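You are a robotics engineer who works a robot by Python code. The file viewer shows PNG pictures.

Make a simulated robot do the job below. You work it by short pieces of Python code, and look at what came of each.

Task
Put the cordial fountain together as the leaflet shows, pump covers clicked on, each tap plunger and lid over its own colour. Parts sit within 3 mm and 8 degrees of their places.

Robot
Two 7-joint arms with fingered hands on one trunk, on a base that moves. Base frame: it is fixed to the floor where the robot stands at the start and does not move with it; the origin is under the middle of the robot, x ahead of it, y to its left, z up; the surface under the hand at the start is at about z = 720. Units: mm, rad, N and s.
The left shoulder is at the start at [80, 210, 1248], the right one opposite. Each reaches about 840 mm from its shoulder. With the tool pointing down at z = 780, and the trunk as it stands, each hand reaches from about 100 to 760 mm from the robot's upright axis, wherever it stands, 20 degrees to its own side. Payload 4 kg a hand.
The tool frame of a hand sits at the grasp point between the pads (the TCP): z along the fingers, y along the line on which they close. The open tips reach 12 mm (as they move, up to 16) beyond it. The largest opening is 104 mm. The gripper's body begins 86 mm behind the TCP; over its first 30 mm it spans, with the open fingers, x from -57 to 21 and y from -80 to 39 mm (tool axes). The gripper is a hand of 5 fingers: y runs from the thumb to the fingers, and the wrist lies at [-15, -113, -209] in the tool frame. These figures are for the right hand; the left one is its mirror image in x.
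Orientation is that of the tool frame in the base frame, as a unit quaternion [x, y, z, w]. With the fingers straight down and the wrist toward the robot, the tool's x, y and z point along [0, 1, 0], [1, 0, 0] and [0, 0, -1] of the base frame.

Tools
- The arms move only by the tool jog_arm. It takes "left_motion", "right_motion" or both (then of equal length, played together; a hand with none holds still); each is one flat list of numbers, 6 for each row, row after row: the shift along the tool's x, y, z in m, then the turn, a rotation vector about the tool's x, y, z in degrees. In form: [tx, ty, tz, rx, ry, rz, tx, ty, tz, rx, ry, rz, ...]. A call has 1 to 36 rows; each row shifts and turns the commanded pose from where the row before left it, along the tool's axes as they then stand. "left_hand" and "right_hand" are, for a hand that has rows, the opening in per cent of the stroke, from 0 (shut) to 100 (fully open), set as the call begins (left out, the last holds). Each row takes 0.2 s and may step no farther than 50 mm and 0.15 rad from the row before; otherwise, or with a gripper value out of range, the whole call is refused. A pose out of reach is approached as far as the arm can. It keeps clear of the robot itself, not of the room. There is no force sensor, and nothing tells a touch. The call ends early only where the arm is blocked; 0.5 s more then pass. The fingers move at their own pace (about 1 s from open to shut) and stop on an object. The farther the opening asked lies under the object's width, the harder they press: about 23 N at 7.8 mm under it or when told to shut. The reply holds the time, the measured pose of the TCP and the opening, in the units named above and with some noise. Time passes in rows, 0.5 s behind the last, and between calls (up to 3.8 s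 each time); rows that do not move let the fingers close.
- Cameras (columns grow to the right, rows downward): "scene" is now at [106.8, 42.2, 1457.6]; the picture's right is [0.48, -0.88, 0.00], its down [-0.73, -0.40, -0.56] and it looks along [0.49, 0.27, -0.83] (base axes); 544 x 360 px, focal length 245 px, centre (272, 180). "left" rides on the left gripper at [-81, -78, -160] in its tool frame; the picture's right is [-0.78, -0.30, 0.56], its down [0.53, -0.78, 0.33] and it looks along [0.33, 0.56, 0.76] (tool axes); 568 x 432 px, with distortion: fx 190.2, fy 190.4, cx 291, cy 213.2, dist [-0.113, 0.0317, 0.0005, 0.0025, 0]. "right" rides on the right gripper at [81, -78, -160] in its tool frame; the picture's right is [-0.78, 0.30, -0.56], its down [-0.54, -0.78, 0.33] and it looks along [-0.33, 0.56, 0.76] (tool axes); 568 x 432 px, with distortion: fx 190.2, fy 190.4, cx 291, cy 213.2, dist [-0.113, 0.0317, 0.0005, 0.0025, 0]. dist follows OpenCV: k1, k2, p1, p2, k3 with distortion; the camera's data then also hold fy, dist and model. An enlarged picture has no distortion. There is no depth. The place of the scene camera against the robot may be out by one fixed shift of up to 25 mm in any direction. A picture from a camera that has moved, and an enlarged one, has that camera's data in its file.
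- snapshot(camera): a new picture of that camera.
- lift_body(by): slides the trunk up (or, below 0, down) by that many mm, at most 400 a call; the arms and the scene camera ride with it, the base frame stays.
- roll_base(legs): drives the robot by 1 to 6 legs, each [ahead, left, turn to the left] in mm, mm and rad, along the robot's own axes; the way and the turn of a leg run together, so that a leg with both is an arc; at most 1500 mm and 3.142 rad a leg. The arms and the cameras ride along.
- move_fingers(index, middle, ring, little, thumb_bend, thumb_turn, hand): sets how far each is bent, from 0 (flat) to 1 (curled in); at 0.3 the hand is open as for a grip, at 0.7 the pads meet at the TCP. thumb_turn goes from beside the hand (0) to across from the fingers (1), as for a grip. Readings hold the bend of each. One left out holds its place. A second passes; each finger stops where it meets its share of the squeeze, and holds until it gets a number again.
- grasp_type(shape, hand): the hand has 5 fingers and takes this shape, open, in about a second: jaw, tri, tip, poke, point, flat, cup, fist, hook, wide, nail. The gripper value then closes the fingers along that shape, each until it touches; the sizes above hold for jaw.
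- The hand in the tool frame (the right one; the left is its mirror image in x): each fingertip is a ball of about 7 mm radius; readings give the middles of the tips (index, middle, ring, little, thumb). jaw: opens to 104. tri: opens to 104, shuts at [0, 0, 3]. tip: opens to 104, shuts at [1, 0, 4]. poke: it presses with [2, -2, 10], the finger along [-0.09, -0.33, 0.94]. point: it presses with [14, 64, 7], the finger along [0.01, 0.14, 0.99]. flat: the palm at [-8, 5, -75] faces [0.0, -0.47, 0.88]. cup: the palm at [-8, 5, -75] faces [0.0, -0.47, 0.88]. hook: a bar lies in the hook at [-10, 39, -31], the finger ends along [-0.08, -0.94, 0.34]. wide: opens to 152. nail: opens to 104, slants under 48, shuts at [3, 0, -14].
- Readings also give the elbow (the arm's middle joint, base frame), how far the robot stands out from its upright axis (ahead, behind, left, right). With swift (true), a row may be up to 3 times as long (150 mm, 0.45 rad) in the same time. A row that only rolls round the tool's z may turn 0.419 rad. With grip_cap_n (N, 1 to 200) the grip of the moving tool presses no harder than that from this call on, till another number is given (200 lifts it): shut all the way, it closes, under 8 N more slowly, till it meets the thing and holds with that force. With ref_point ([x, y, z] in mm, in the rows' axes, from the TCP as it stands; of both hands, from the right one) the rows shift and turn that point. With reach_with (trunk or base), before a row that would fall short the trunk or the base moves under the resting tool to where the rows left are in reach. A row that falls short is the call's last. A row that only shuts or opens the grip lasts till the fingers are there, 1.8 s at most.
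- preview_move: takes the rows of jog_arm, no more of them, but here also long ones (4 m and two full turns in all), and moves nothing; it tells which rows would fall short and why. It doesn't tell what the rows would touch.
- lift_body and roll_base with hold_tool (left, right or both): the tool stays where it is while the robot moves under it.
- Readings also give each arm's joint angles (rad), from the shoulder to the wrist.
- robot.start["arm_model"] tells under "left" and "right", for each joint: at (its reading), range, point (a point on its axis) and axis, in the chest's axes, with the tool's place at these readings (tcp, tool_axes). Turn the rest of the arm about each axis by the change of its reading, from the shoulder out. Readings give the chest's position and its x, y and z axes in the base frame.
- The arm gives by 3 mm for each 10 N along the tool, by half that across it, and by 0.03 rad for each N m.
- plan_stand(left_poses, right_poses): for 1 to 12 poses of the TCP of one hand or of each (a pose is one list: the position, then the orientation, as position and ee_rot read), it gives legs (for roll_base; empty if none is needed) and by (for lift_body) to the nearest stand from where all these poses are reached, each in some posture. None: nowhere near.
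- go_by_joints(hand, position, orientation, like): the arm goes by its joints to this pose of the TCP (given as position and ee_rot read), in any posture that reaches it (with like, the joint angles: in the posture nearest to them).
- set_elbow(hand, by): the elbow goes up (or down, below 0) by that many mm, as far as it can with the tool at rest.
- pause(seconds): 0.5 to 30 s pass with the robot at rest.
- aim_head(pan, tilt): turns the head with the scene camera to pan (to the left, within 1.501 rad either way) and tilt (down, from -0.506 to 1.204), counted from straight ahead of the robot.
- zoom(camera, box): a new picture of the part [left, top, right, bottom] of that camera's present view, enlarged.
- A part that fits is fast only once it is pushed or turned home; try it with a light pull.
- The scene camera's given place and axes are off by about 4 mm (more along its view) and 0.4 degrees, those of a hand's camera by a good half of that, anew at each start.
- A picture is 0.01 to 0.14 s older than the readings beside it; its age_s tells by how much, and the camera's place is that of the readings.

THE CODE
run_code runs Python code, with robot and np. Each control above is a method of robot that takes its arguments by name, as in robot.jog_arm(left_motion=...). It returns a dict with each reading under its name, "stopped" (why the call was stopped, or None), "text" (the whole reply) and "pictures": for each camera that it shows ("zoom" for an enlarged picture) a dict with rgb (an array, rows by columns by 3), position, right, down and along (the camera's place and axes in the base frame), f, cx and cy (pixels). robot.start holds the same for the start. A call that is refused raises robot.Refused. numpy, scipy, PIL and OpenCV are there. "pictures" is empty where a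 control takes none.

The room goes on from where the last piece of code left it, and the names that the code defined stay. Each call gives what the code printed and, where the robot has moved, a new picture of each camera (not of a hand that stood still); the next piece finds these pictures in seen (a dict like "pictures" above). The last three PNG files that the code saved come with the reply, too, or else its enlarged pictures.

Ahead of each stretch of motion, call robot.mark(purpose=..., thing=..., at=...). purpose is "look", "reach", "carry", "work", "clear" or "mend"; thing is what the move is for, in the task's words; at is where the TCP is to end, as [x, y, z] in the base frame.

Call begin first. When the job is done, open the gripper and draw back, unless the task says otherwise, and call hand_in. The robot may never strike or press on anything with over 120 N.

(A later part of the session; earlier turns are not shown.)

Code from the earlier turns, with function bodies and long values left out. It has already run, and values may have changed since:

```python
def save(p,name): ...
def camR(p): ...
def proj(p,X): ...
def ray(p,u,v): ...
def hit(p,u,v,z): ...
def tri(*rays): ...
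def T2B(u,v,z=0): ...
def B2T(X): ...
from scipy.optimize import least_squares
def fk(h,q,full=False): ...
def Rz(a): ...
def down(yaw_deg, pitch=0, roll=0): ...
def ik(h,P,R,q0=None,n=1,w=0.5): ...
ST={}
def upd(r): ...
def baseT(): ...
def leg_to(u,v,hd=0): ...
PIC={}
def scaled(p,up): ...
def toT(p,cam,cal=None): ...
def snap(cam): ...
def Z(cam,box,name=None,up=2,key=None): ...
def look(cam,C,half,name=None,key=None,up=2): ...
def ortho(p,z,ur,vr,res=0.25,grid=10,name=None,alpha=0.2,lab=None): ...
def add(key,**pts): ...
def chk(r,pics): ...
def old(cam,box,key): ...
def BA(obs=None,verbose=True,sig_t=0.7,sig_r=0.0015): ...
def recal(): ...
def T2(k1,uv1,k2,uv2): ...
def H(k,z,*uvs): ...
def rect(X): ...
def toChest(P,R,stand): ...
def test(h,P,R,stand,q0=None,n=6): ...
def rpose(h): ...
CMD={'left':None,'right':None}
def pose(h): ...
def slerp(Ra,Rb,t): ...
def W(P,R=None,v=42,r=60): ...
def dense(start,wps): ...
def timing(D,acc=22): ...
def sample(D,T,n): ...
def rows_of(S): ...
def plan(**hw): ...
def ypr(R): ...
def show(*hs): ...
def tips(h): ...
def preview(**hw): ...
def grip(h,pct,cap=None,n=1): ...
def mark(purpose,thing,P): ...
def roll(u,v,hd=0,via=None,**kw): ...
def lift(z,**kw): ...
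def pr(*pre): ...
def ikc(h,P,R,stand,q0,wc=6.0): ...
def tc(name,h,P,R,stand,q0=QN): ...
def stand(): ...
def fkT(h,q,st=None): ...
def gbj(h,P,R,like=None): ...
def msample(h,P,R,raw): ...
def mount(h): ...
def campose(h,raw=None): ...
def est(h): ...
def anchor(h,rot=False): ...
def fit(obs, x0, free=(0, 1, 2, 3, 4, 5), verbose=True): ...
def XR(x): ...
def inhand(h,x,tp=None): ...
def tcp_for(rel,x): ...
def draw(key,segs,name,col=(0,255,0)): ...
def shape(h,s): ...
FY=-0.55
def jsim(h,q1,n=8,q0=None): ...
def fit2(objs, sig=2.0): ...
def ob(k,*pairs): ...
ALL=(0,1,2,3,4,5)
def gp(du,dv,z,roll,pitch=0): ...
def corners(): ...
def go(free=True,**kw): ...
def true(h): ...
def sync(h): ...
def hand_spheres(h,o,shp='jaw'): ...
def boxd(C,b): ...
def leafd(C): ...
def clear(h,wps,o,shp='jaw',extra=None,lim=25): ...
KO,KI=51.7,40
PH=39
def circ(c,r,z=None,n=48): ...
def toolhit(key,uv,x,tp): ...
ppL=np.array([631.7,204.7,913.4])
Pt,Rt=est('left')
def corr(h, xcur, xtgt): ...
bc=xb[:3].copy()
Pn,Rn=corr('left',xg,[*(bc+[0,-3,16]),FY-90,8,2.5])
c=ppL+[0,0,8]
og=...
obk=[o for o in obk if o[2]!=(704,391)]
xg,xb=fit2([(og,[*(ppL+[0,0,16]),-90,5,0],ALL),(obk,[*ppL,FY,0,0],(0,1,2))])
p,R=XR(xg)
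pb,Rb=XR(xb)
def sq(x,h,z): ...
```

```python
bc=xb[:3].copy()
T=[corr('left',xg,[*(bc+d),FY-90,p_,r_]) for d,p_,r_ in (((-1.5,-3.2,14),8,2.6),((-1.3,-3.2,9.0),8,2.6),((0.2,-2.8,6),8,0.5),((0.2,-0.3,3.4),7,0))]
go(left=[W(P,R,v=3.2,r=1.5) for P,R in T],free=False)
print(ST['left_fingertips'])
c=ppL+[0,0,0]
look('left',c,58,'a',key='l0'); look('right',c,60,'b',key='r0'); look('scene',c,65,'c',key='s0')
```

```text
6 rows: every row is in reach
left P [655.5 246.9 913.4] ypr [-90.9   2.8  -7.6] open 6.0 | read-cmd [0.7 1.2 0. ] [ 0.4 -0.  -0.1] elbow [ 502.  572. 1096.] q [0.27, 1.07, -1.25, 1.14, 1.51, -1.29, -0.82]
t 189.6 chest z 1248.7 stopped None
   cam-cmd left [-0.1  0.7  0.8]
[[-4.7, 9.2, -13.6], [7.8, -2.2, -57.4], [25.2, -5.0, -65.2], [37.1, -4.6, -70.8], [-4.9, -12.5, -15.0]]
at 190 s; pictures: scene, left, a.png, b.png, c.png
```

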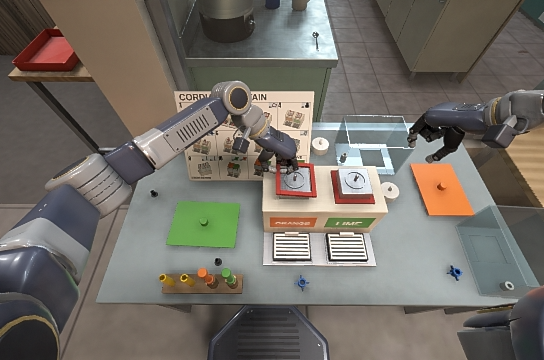

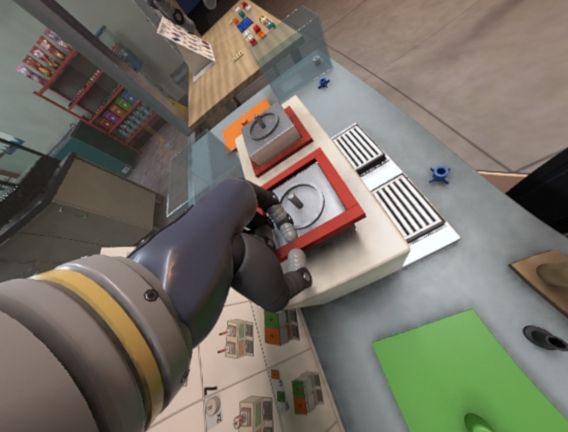

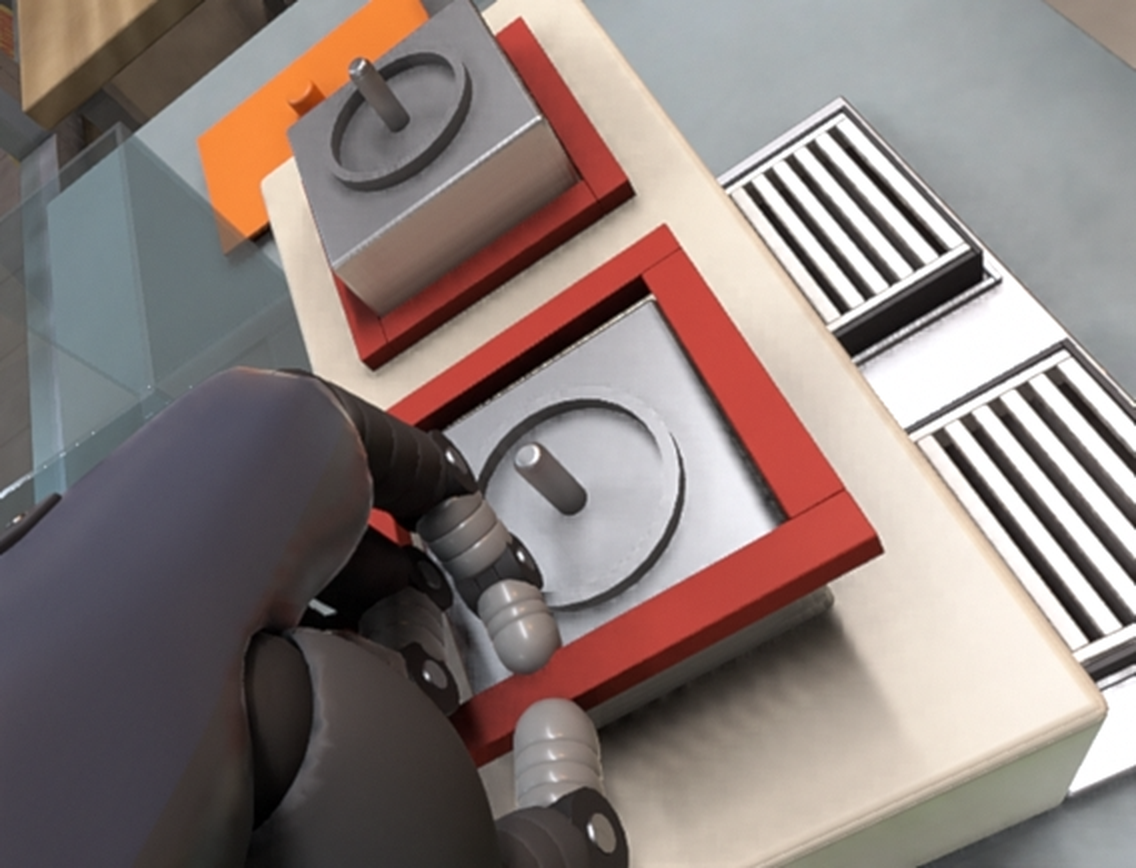

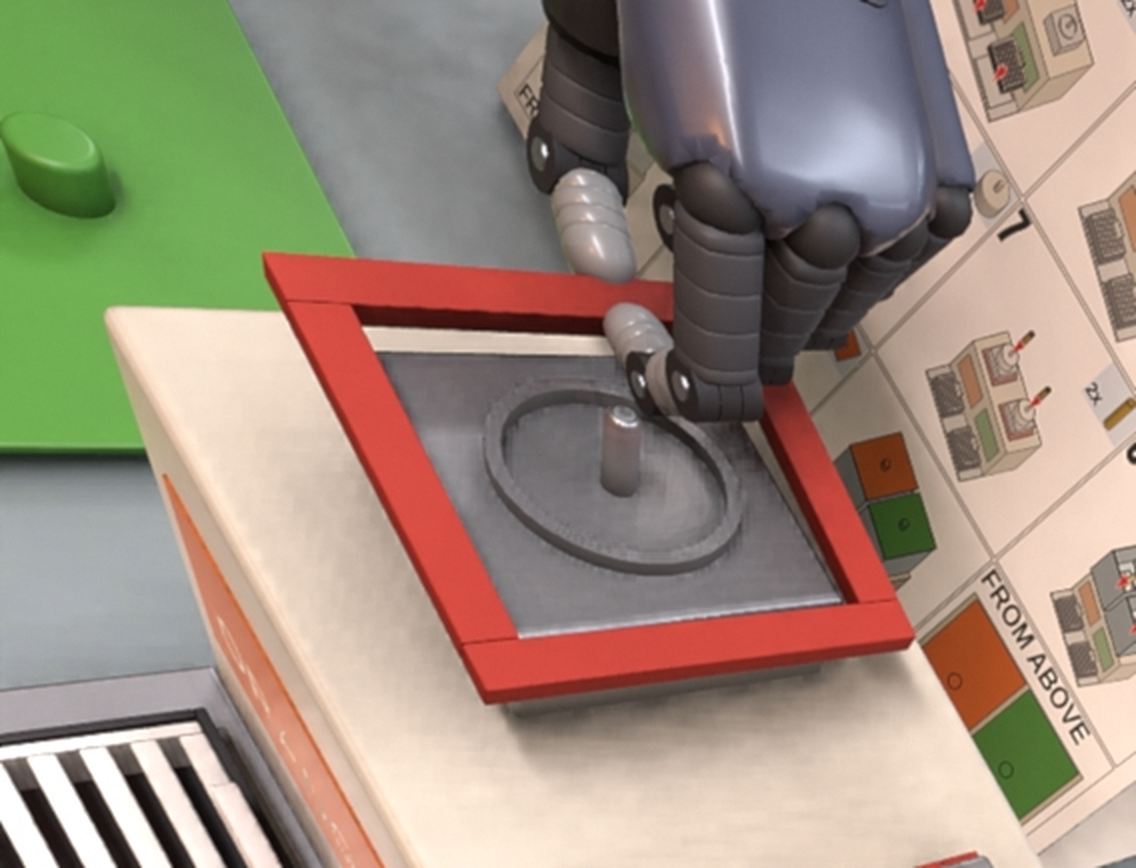

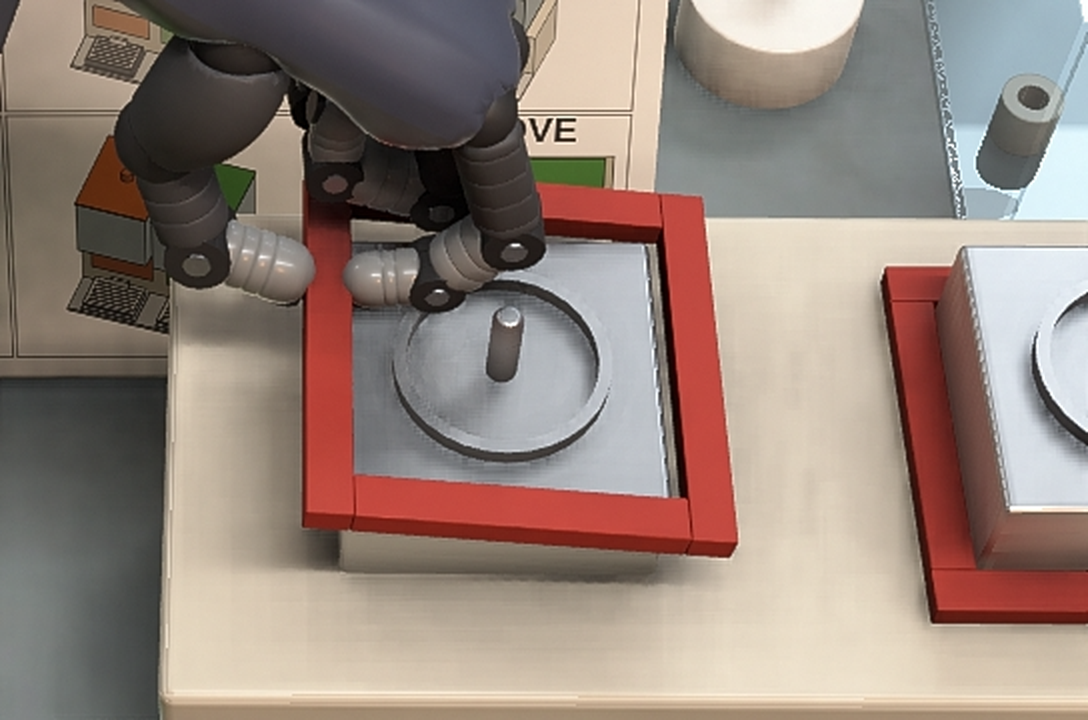

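```python
og=ob('l0',((KO,-KO,4),(665,224)),((-KO,-KO,4),(880,535)),((-KO,-KO,-4),(884,551)),((KI,-KI,4),(641,274)),((-KI,-KI,4),(789,517)))+ob('r0',((-KO,-KO,4),(263,253)),((KO,-KO,4),(483,691)),((KO,-KO,-4),(487,704)),((KO,KO,4),(915,635)),((KI,KI,4),(858,603)),((-KI,-KI,4),(352,304)),((KI,-KI,4),(518,638)))+ob('s0',((KO,KO,4),(702,198)),((KO,-KO,4),(738,543)),((-KO,-KO,4),(303,512)),((KI,KI,4),(661,229)),((KI,-KI,4),(688,499)),((-KI,-KI,4),(354,474)))
obk=ob('s0',((-PH,PH,-34),(340,572)),((-PH,-PH,-34),(657,574)),((0,0,24.5),(508,315)),((PH,-PH,0),(648,243)))+ob('r0',((-PH,-PH,-34),(517,716)),((PH,-PH,-34),(818,671)),((0,0,24.5),(623,414)),((PH,-PH,0),(842,601)))+ob('l0',((-PH,PH,-34),(835,602)),((0,0,24.5),(528,455)),((-PH,-PH,0),(651,298)))
xg,xb=fit2([(og,[*(ppL+[0,0,4]),-90,5,0],ALL),(obk,[*ppL,FY,0,0],(0,1,2))])
print(xg[:3]-xb[:3],xg[3:]-xb[3:])
p,R=XR(xg); pb,Rb=XR(xb)
for m in [(KI,-KI,-4),(KI,KI,-4),(-KI,KI,-4),(-KI,-KI,-4)]: print(m,(Rb.T@(R@m+p-pb)).round(1))
```

```text
fit [632.3 202.6 920.4 -90.9   6.9  -1. ]
fit [631.4 204.7 915.2  -0.6   0.    0. ]
res [2, 3, 3, 2, 1, 2, 2, 4, 1, 2, 3, 4, 1, 1, 3, 0, 2, 1, 2, 5, 1, 1, 2, 1, 1, 1, 2, 2, 2] shifts {'l0': [-0.9, -0.2, 1.1], 'r0': [-0.7, 1.2, 0.6], 's0': [1.6, -1.0, -1.6]}
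[ 0.9 -2.1  5.2] [-90.3   6.9  -1. ]
(40, -40, -4) [-39.4 -41.2  -2.9]
(40, 40, -4) [ 40.6 -41.5  -4.2]
(-40, 40, -4) [41.1 37.9  5.4]
(-40, -40, -4) [-38.9  38.2   6.7]
at 190 s; pictures: none, as the robot has not moved
```

```python
P0,R0_=CMD['left']
go(left=[W(P0+[-0.6,1.9,-1.8],None,v=3)],free=False)
mark('clear','left gasket',P0+[0,10,60])
grip('left',20,cap=200,n=1)
look('left',c+[0,0,-15],58,'a',key='l0'); look('right',c+[0,0,-15],60,'b',key='r0'); look('scene',c+[0,0,-15],65,'c',key='s0')
```

```text
left P [653.9 248.1 911.1] ypr [-90.9   2.8  -7.6] open 6.0 | read-cmd [-0.3  0.5 -0.5] [ 0.4 -0.  -0.1] elbow [ 497.  573. 1097.] q [0.28, 1.06, -1.26, 1.15, 1.51, -1.29, -0.82]
t 190.1 chest z 1248.7 stopped None
   cam-cmd left [-0.3 -0.1  0.6]
left P [653.9 248.7 911. ] ypr [-90.9   2.8  -7.6] open 22.3 | read-cmd [-0.3  1.  -0.6] [ 0.4 -0.  -0.1] elbow [ 494.  577. 1099.] q [0.28, 1.06, -1.26, 1.15, 1.51, -1.29, -0.83]
t 191.6 chest z 1248.7 stopped None
[[-1.3, 17.8, -14.1], [8.2, -3.2, -47.1], [24.2, -6.7, -58.8], [35.3, -7.8, -62.5], [-2.8, -19.2, -15.1]]
at 192 s; pictures: scene, left, a.png, b.png, c.png
```

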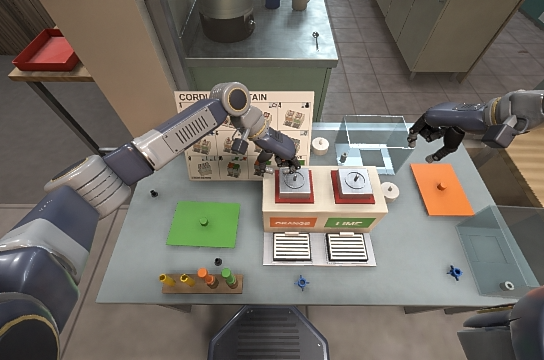

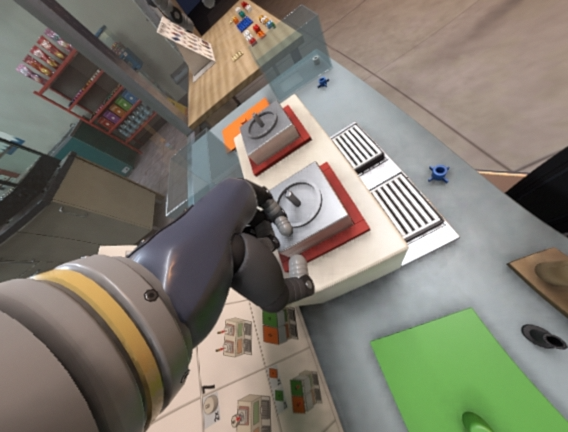

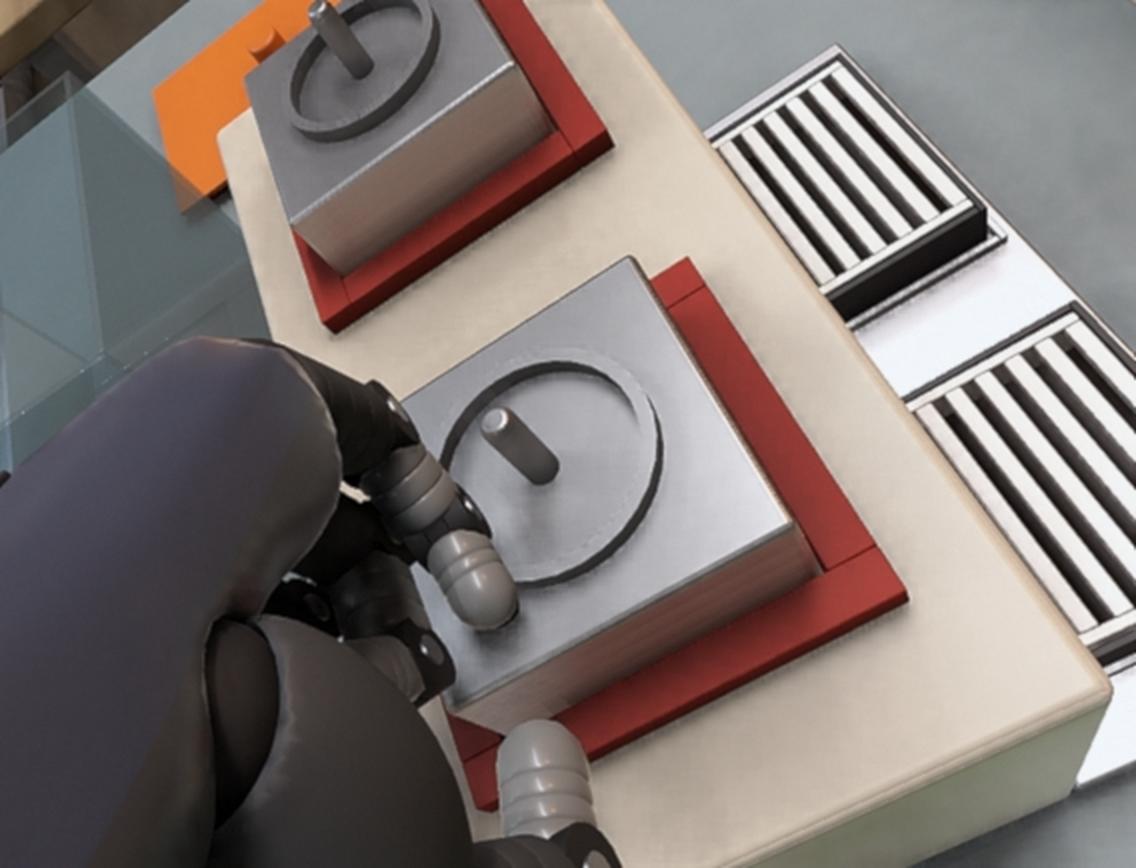

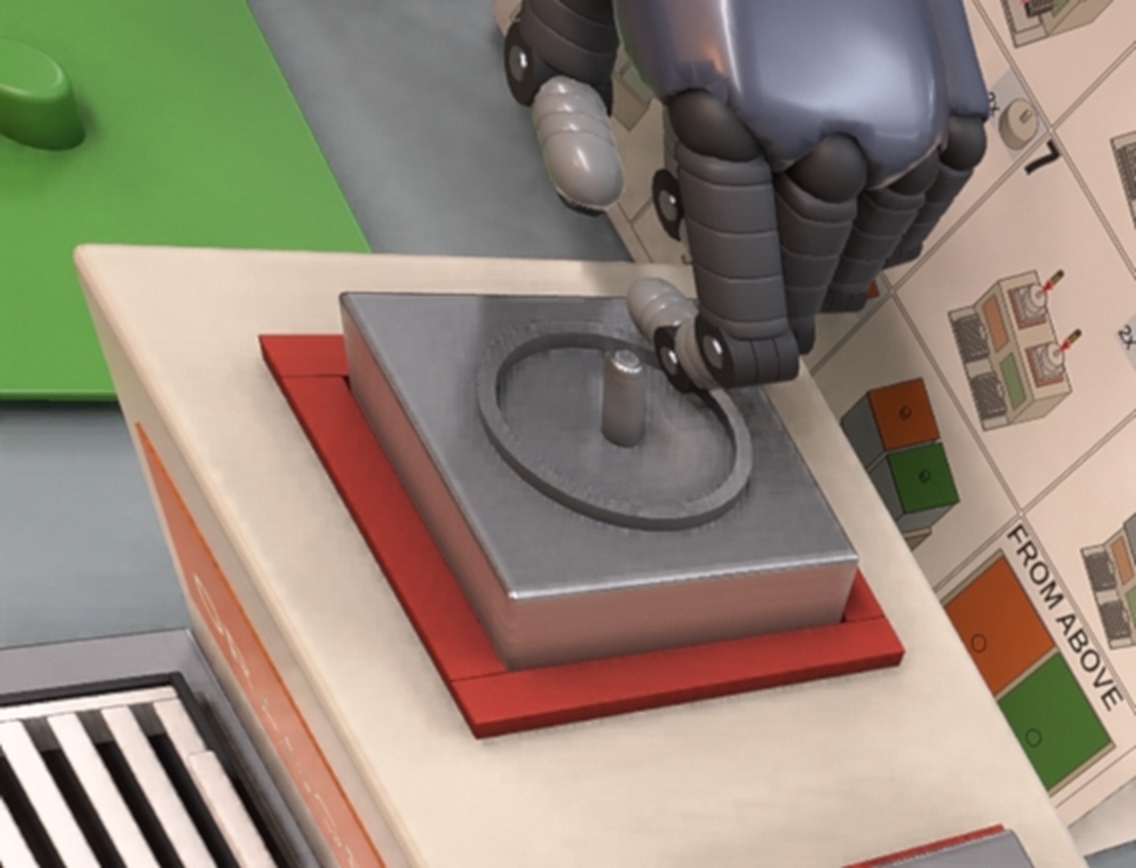

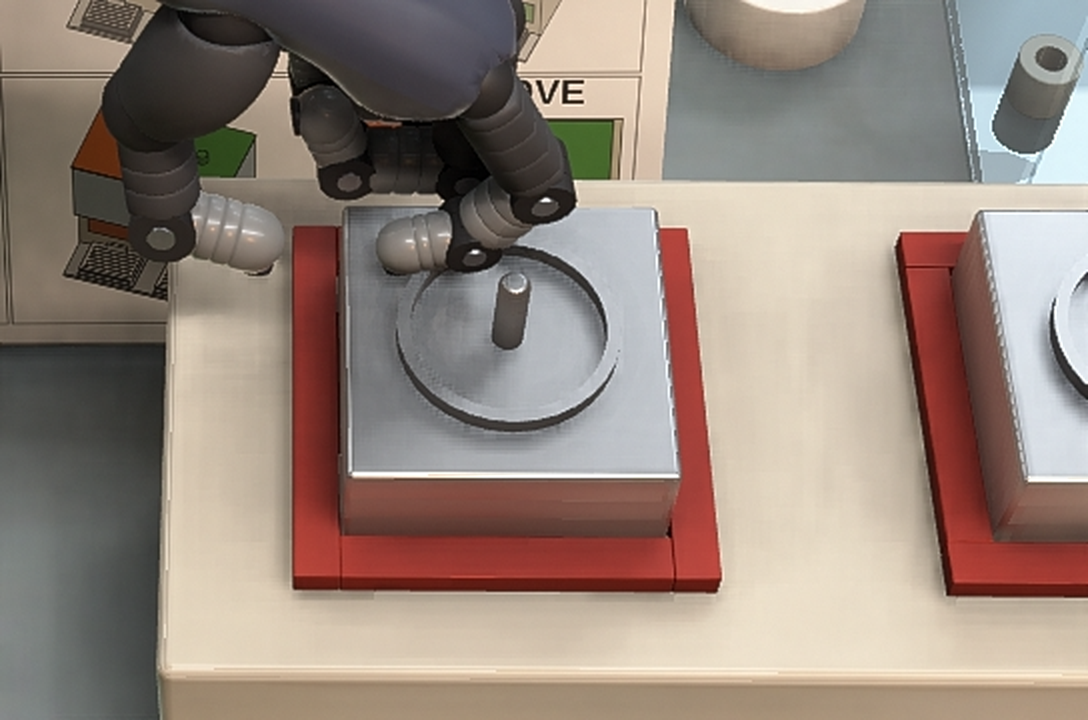

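```python
P0,R0_=CMD['left']
S1=np.array([696.5,667,720.])
wp=[W(P0+[0,8,55],None,v=25,r=35),W((665,520,950),down(-55),v=48,r=90),W(S1+[0,0,75],down(-30),v=42)]
clear('left',wp,22,'tip')
mark('reach','sleeve',S1+[0,0,17])
go(left=wp)
shape('left','tri')
look('left',S1+[0,0,10],25,'a',key='l0'); look('right',S1+[0,0,10],30,'b',key='r0'); look('scene',S1+[0,0,10],40,'c',key='s0')
```

```text
near body 21 at [654.0, 248.0, 912.0] part [-1.0, 18.0, 3.0]
  near platL -8 at [654.0, 248.0, 912.0] part [-1.0, 18.0, 3.0]
  near pinL 8 at [654.0, 248.0, 912.0] part [-6.0, 40.0, -35.0]
15 rows: every row is in reach
left P [693.7 668.3 797.8] ypr [-30.2   0.2  -0. ] open 21.7 | read-cmd [-2.8  1.3  2.8] [ 0.1  0.1 -0.2] elbow [ 309.  691. 1033.] q [1.22, 0.8, -1.25, 1.07, 1.26, -0.99, -0.92]
t 195.0 chest z 1248.1 stopped None
   cam-cmd left [-3.8  2.3  3.1]
tri 94.5 [[-7.9, 58.3, 2.5], [9.9, 51.8, 5.0], [24.8, -6.7, -54.7], [35.3, -7.8, -62.5], [-2.3, -57.6, 0.7]]
at 196 s; pictures: scene, left, a.png, b.png, c.png
```

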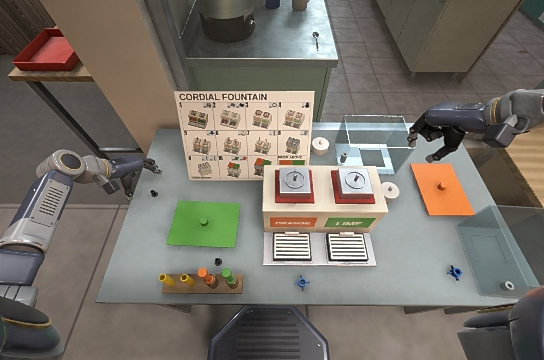

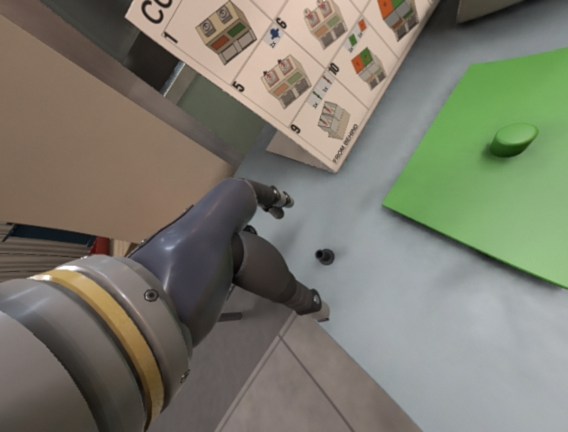

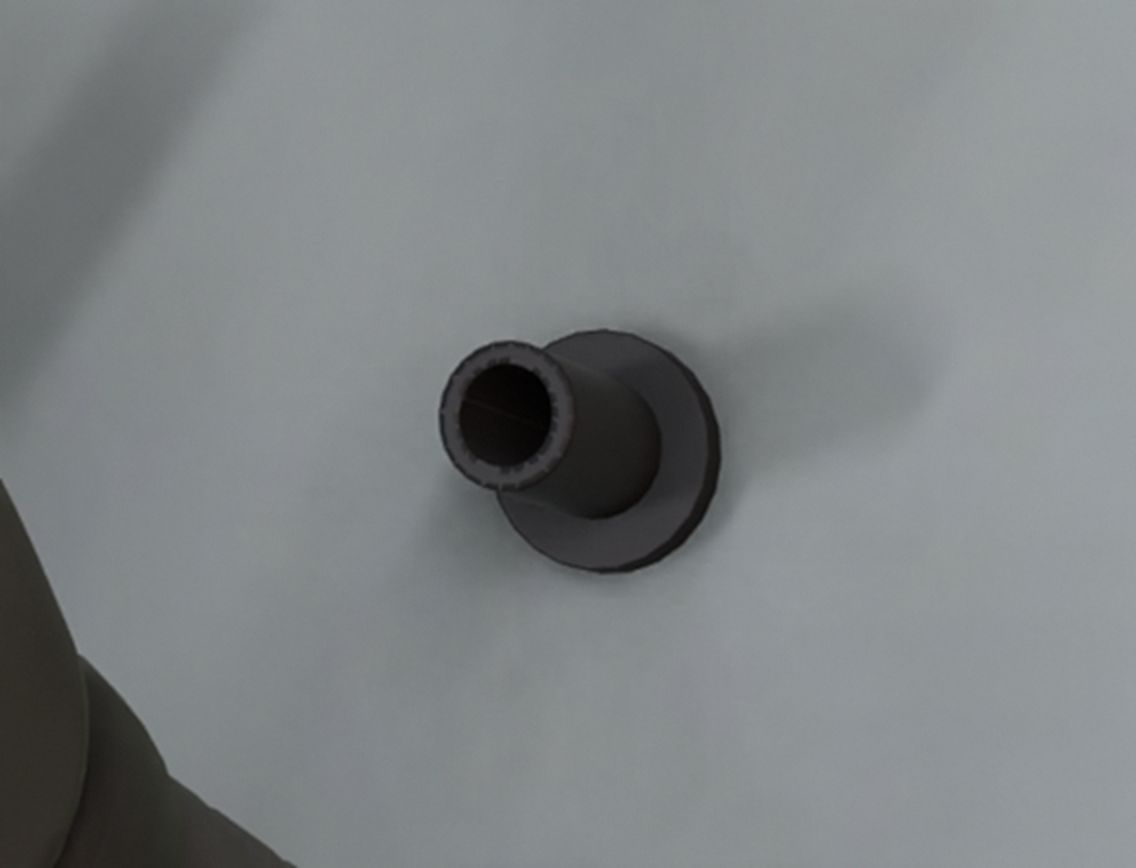

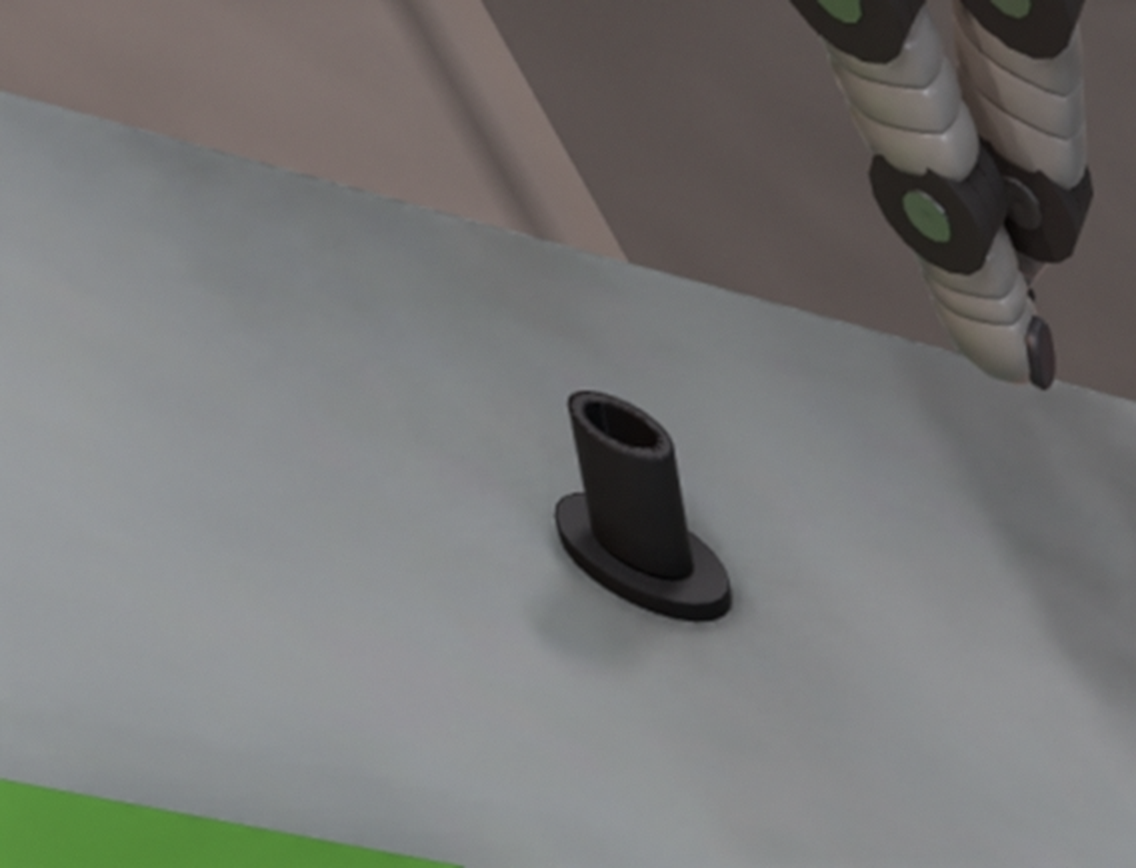

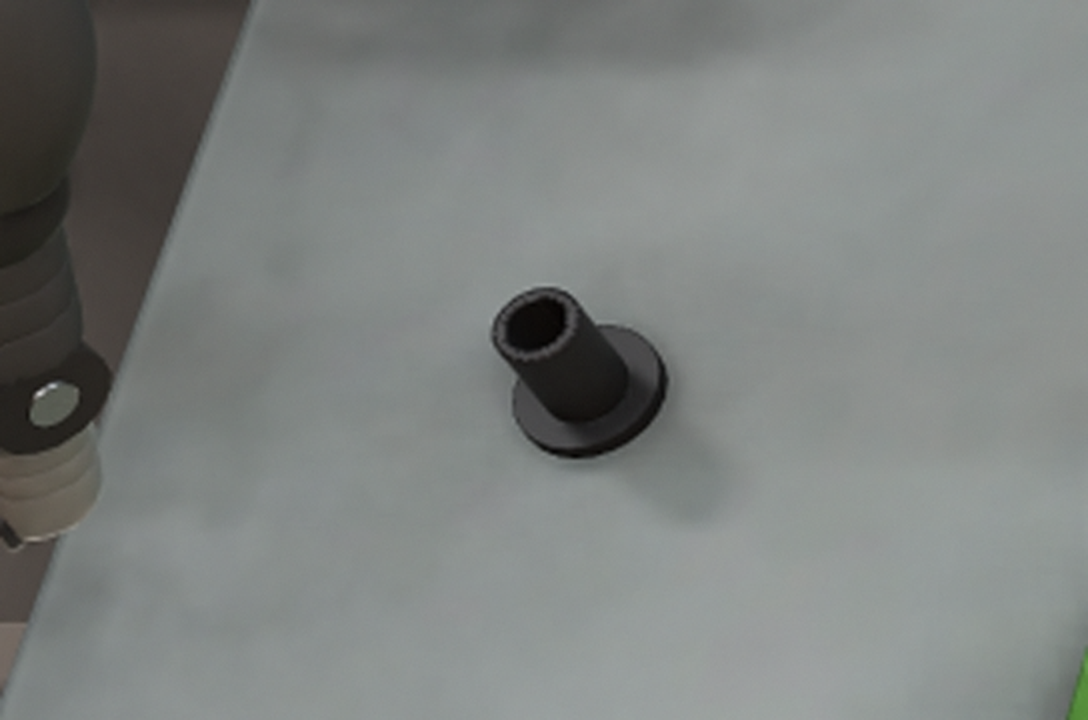

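```python
def fitc(objs,dims=None,sig=2.0,quiet=False):
    # objs: list of (obs,x0=[u,v,z,tiltu,tiltv],free); obs=(key,kind,r,z,uv): kind 'p' axis point, 'c' point on circle, 's' silhouette of cylinder
    dims=dict(dims or {}); dn=list(dims); keys=list(dict.fromkeys(o[0] for ob_ in objs for o in ob_[0]))
    def un(y):
        xs=[];i=0
        for o in objs:
            x=np.array(o[1],float); x[list(o[2])]=y[i:i+len(o[2])]; i+=len(o[2]); xs.append(x)
        d=dict(zip(dn,y[i:i+len(dn)])); return xs,d,y[i+len(dn):].reshape(-1,3)
    def f(y,full=False):
        xs,d,sh=un(y); out=[]
        for o,x in zip(objs,xs):
            a=axisof(x)
            for k,kind,r,z,uv in o[0]:
                r=d.get(r,r); z=d.get(z,z); org,dr=ray(PIC[k],*uv); org=org+sh[keys.index(k)]; c=x[:3]+a*z
                sc=PIC[k]['f']/np.dot(c-org,PIC[k]['along'])
                if kind=='p': out.append(proj(PIC[k],c-sh[keys.index(k)])[0]-uv)
                elif kind=='s': n=np.cross(dr,a); out.append([(abs(np.dot(c-org,n))/np.linalg.norm(n)-r)*sc])
                else:
                    q=org+dr*np.dot(c-org,a)/np.dot(dr,a)-c; e=q/np.linalg.norm(q); t=np.cross(a,e)
                    p0,p1=proj(PIC[k],[c+r*e-sh[keys.index(k)],c+r*e+0.1*t-sh[keys.index(k)]]); tt=(p1-p0)/np.linalg.norm(p1-p0)
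                    out.append([tt[0]*(uv[1]-p0[1])-tt[1]*(uv[0]-p0[0])])
        if full: return [int(round(np.linalg.norm(v))) for v in out]
        return np.r_[np.concatenate(out)/2,sh.ravel()/sig]
    y0=np.concatenate([np.array(o[1],float)[list(o[2])] for o in objs]+[[dims[n] for n in dn],np.zeros(3*len(keys))])
    o=least_squares(f,y0); xs,d,sh=un(o.x)
    try: sd=np.sqrt(np.diag(np.linalg.inv(o.jac.T@o.jac)))
    except Exception: sd=None
    for x in xs: print('fit',x.round(1))
    print('dims',{k:round(float(v),1) for k,v in d.items()},'res',f(o.x,True),'shifts',dict(zip(keys,sh.round(1).tolist())))
    return xs,d
def axisof(x):
    a=np.array([np.tan(np.radians(x[3])),np.tan(np.radians(x[4])),1.]); return a/np.linalg.norm(a)
def oc(k,kind,r,z,*uvs): return [(k,kind,r,z,np.array(uv,float)) for uv in uvs]
POS=(0,1,2); AX5=(0,1,2,3,4)
o=oc('l0','c','ro','h',(439,415),(508,340),(574,414),(503,490))+oc('l0','c','ri','h',(459,414),(506,362),(551,413),(503,468))+oc('l0','c','rf','hf',(603,329),(708,450),(530,546),(560,338))+oc('l0','c','rf',0,(721,452),(620,574),(690,540))+oc('l0','c','ro','hf',(661,440),(600,520))
o+=oc('r0','c','ro','h',(568,405),(590,391),(674,446),(655,460))+oc('r0','c','rf','hf',(555,510),(575,493),(729,585),(700,603))+oc('r0','c','rf',0,(700,619),(620,595))+oc('r0','c','ro','hf',(670,578))
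o+=oc('s0','c','ro','h',(491,330),(545,287),(525,362))+oc('s0','c','rf','hf',(512,405),(612,325),(575,449))+oc('s0','c','rf',0,(577,458),(669,385))
(xs,),SD=fitc([(o,[*S1,0,0],POS)],dict(ro=6.5,ri=4.5,rf=11,h=22,hf=3))
P,R=est('left'); print(P,ypr(R),R.T@(xs[:3]-P), 'cam only',campose('left')[0])
```

```text
fit [696.5 667.1 720.8   0.    0. ]
dims {'ro': 6.4, 'ri': 4.5, 'rf': 10.9, 'h': 21.7, 'hf': 2.9} res [0, 1, 0, 1, 0, 1, 2, 0, 0, 1, 0, 0, 0, 0, 2, 0, 0, 0, 1, 0, 1, 0, 2, 0, 0, 1, 1, 2, 1, 0, 0, 0, 0, 0, 0, 2] shifts {'l0': [0.3, -0.1, -0.8], 'r0': [-0.7, 0.2, 1.0], 's0': [0.4, -0.1, -0.2]}
[693.7 669.4 797.9] [-30.2   0.2   0.1] [-0.7  3.9 77.1] cam only [693.2 669.  798.5]
at 196 s; pictures: none, as the robot has not moved
```

```python
P0,R0_=CMD['left']
go(left=[W(P0+R0_@[-1,2.4,59.6],None,v=14)],lg=26)
print(ST['left_fingertips'])
look('left',S1+[0,0,12],25,'a',key='l0'); look('right',S1+[0,0,12],30,'b',key='r0')
```

```text
5 rows: every row is in reach
left P [697.6 666.5 737.2] ypr [-30.2   0.1   0.1] open 31.2 | read-cmd [-0.5  1.6  1.8] [ 0.1  0.  -0.2] elbow [ 326.  674. 1021.] q [1.11, 0.74, -1.2, 0.86, 1.31, -0.88, -1.1]
t 197.5 chest z 1248.1 stopped None
   cam-cmd left [-1.4  2.5  1.2]
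[[-7.6, 20.9, 3.8], [8.4, 19.4, 4.7], [25.8, -7.3, -56.3], [35.3, -7.8, -62.5], [0.3, -26.4, 2.7]]
at 197 s; pictures: scene, left, a.png, b.png
```

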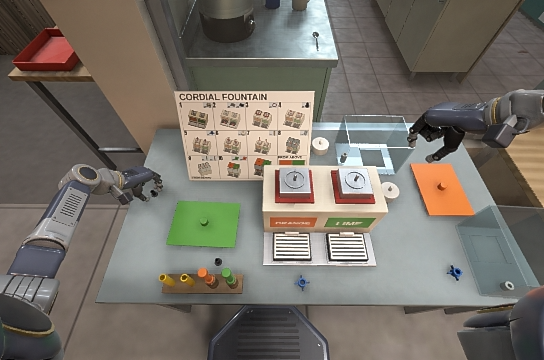

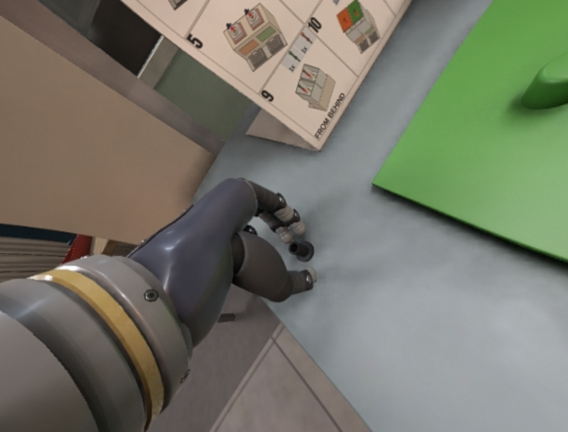

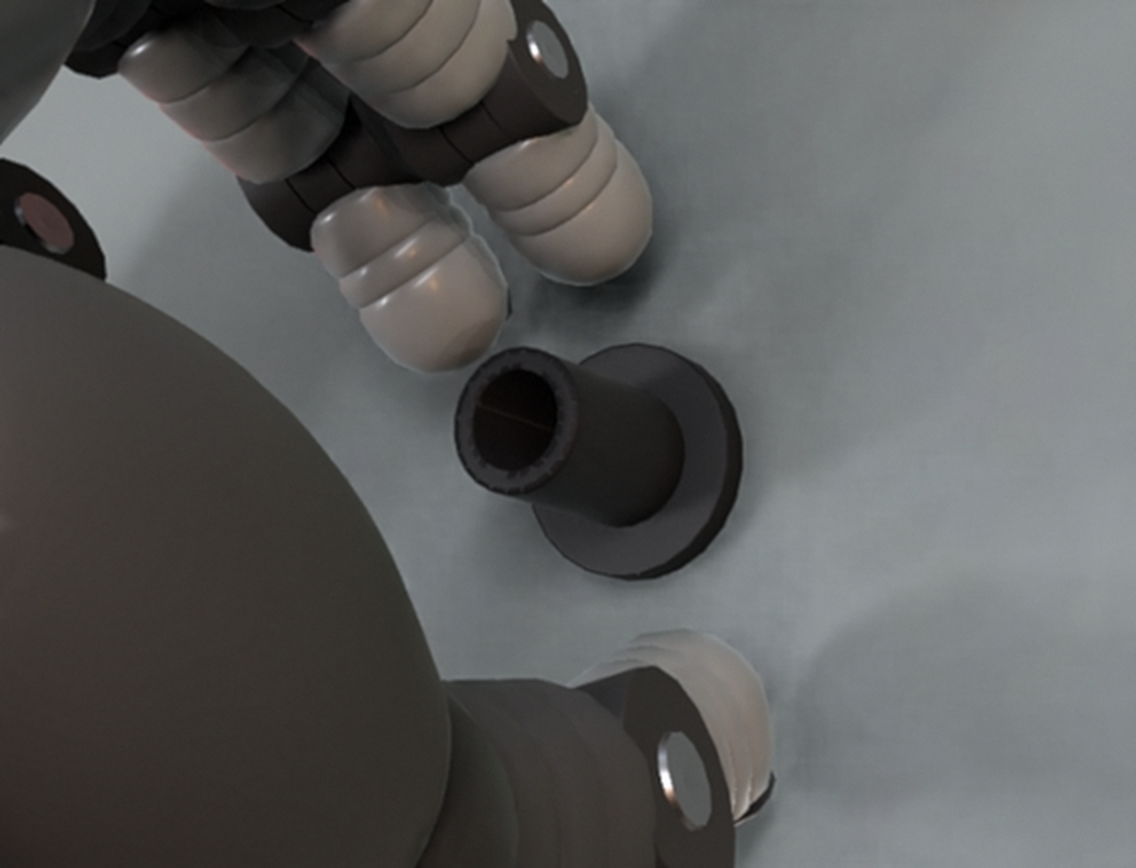

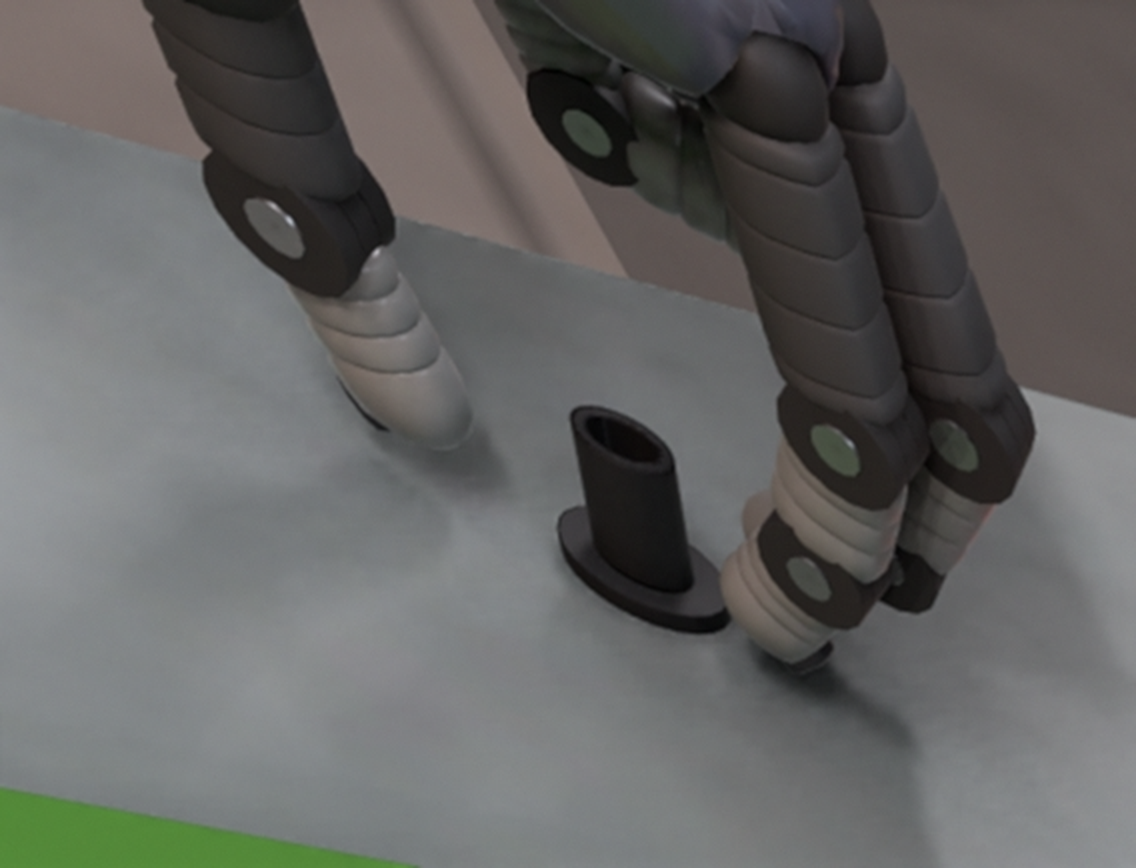

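```python
RO,RI,RF,HS,HF=6.45,4.5,11,22,3
o=oc('l0','c',RO,HS,(454,425),(518,346),(578,415),(513,496))+oc('l0','c',RF,HF,(636,343),(731,450),(545,530),(600,351))+oc('l0','c',RF,0,(744,455),(640,579))+oc('l0','c',RO,HF,(684,455),(622,526))
o+=oc('r0','c',RO,HS,(570,418),(592,404),(675,459),(657,473))+oc('r0','c',RF,HF,(556,522),(576,505),(700,615))+oc('r0','c',RF,0,(700,631),(620,607))
(xs,),_=fitc([(o,[*S1,0,0],POS)],sig=1.5)
P,R=campose('left'); print(R.T@(xs[:3]-P))
(xs,),_=fitc([([a for a in o if a[0]=='l0'],[*S1,0,0],POS)],sig=0.01); print(R.T@(xs[:3]-P))
```

```text
fit [697.4 667.8 718.4   0.    0. ]
dims {} res [1, 1, 0, 3, 1, 2, 2, 0, 0, 2, 2, 1, 0, 1, 0, 2, 1, 1, 0, 2, 1] shifts {'l0': [0.0, 0.5, 0.3], 'r0': [0.0, -0.5, -0.3]}
[ 0.7  0.5 18.2]
fit [697.5 667.3 718.    0.    0. ]
dims {} res [1, 1, 0, 3, 0, 2, 2, 0, 0, 2, 1, 1] shifts {'l0': [-0.0, -0.0, 0.0]}
[ 0.3  0.8 18.6]
at 197 s; pictures: none, as the robot has not moved
```

```python
grip('left',0,cap=8,n=4)
look('left',S1+[0,0,12],25,'c',key='l1')
P0,R0_=CMD['left']
pinL=np.array([631.7,204.7,938.0]); pinR=np.array([631.2,45.0,937.6])
Ph=pinL+[0,0,18.4+9]
wp=[W(P0+[0,0,40],None,v=16,r=25),W((665,520,975),down(-40),v=48,r=110),W(Ph+[0,25,12],down(-55),v=48,r=20),W(Ph,down(-55),v=20)]
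clear('left',wp,12,'tip',[((0,1,15),11)])
print(ST['left_opening'])
```

```text
left P [697.4 666.3 736.9] ypr [-30.2   0.1   0.1] open 2.6 | read-cmd [-0.6  1.3  1.5] [ 0.1  0.  -0.2] elbow [ 326.  674. 1021.] q [1.11, 0.74, -1.2, 0.86, 1.31, -0.88, -1.1]
t 199.8 chest z 1248.1 stopped None
[[-9.1, 4.9, 4.1], [8.8, 7.1, 3.6], [24.9, -5.5, -64.0], [36.3, -6.3, -69.0], [-0.8, -11.9, 2.9]]
  near pinL 1 at [632.0, 205.0, 965.0] part [0.0, 1.0, 15.0]
2.6
at 200 s; pictures: scene, left, c.png
```

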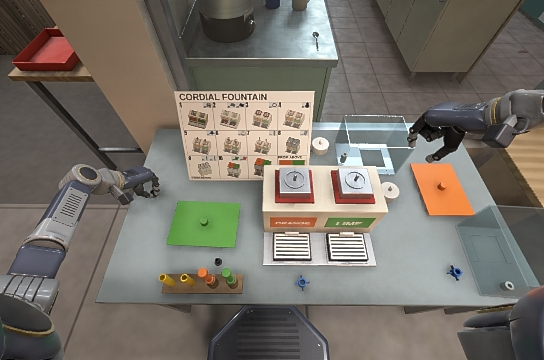

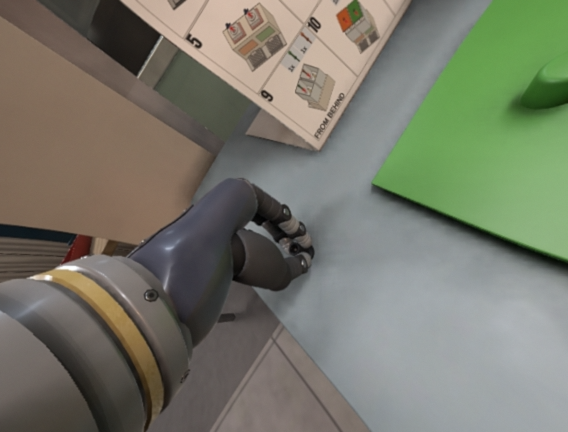

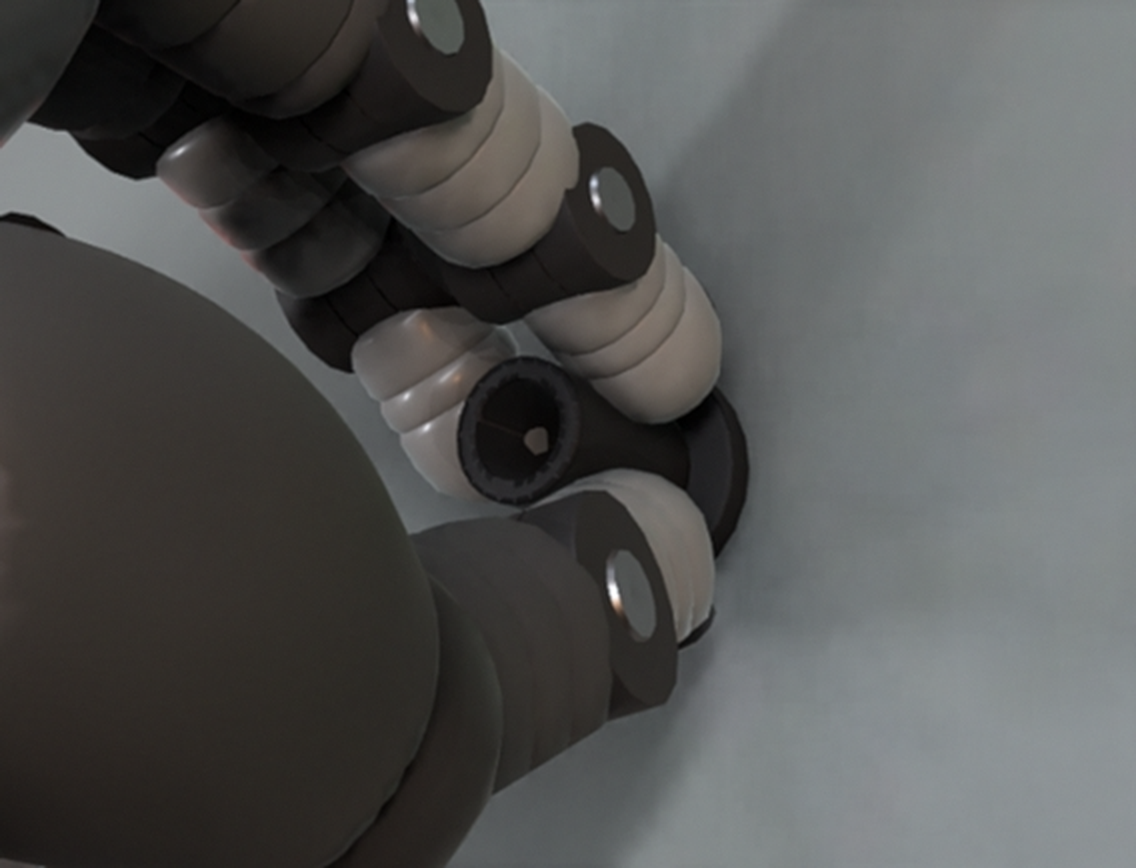

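```python
mark('carry','sleeve',pinL+[0,0,-6])
go(left=wp)
print(ST['left_fingertips'])
c=pinL+[0,0,5]
look('left',c,25,'a',key='l0'); look('right',c,30,'b',key='r0'); look('scene',c,35,'c',key='s0')
```

```text
17 rows: every row is in reach
left P [632.1 205.6 966.5] ypr [-54.8   0.    0.2] open 2.8 | read-cmd [0.4 0.9 1.1] [ 0.1 -0.1  0.2] elbow [ 487.  581. 1083.] q [0.3, 1.01, -1.29, 1.65, 0.86, -1.22, 0.23]
t 203.8 chest z 1247.4 stopped None
   cam-cmd left [-0.  2.  1.]
[[-9.1, 4.9, 4.1], [9.1, 6.6, 4.4], [24.5, -4.1, -65.3], [37.6, -5.1, -71.8], [-1.7, -10.7, 3.0]]
at 204 s; pictures: scene, left, a.png, b.png, c.png
```

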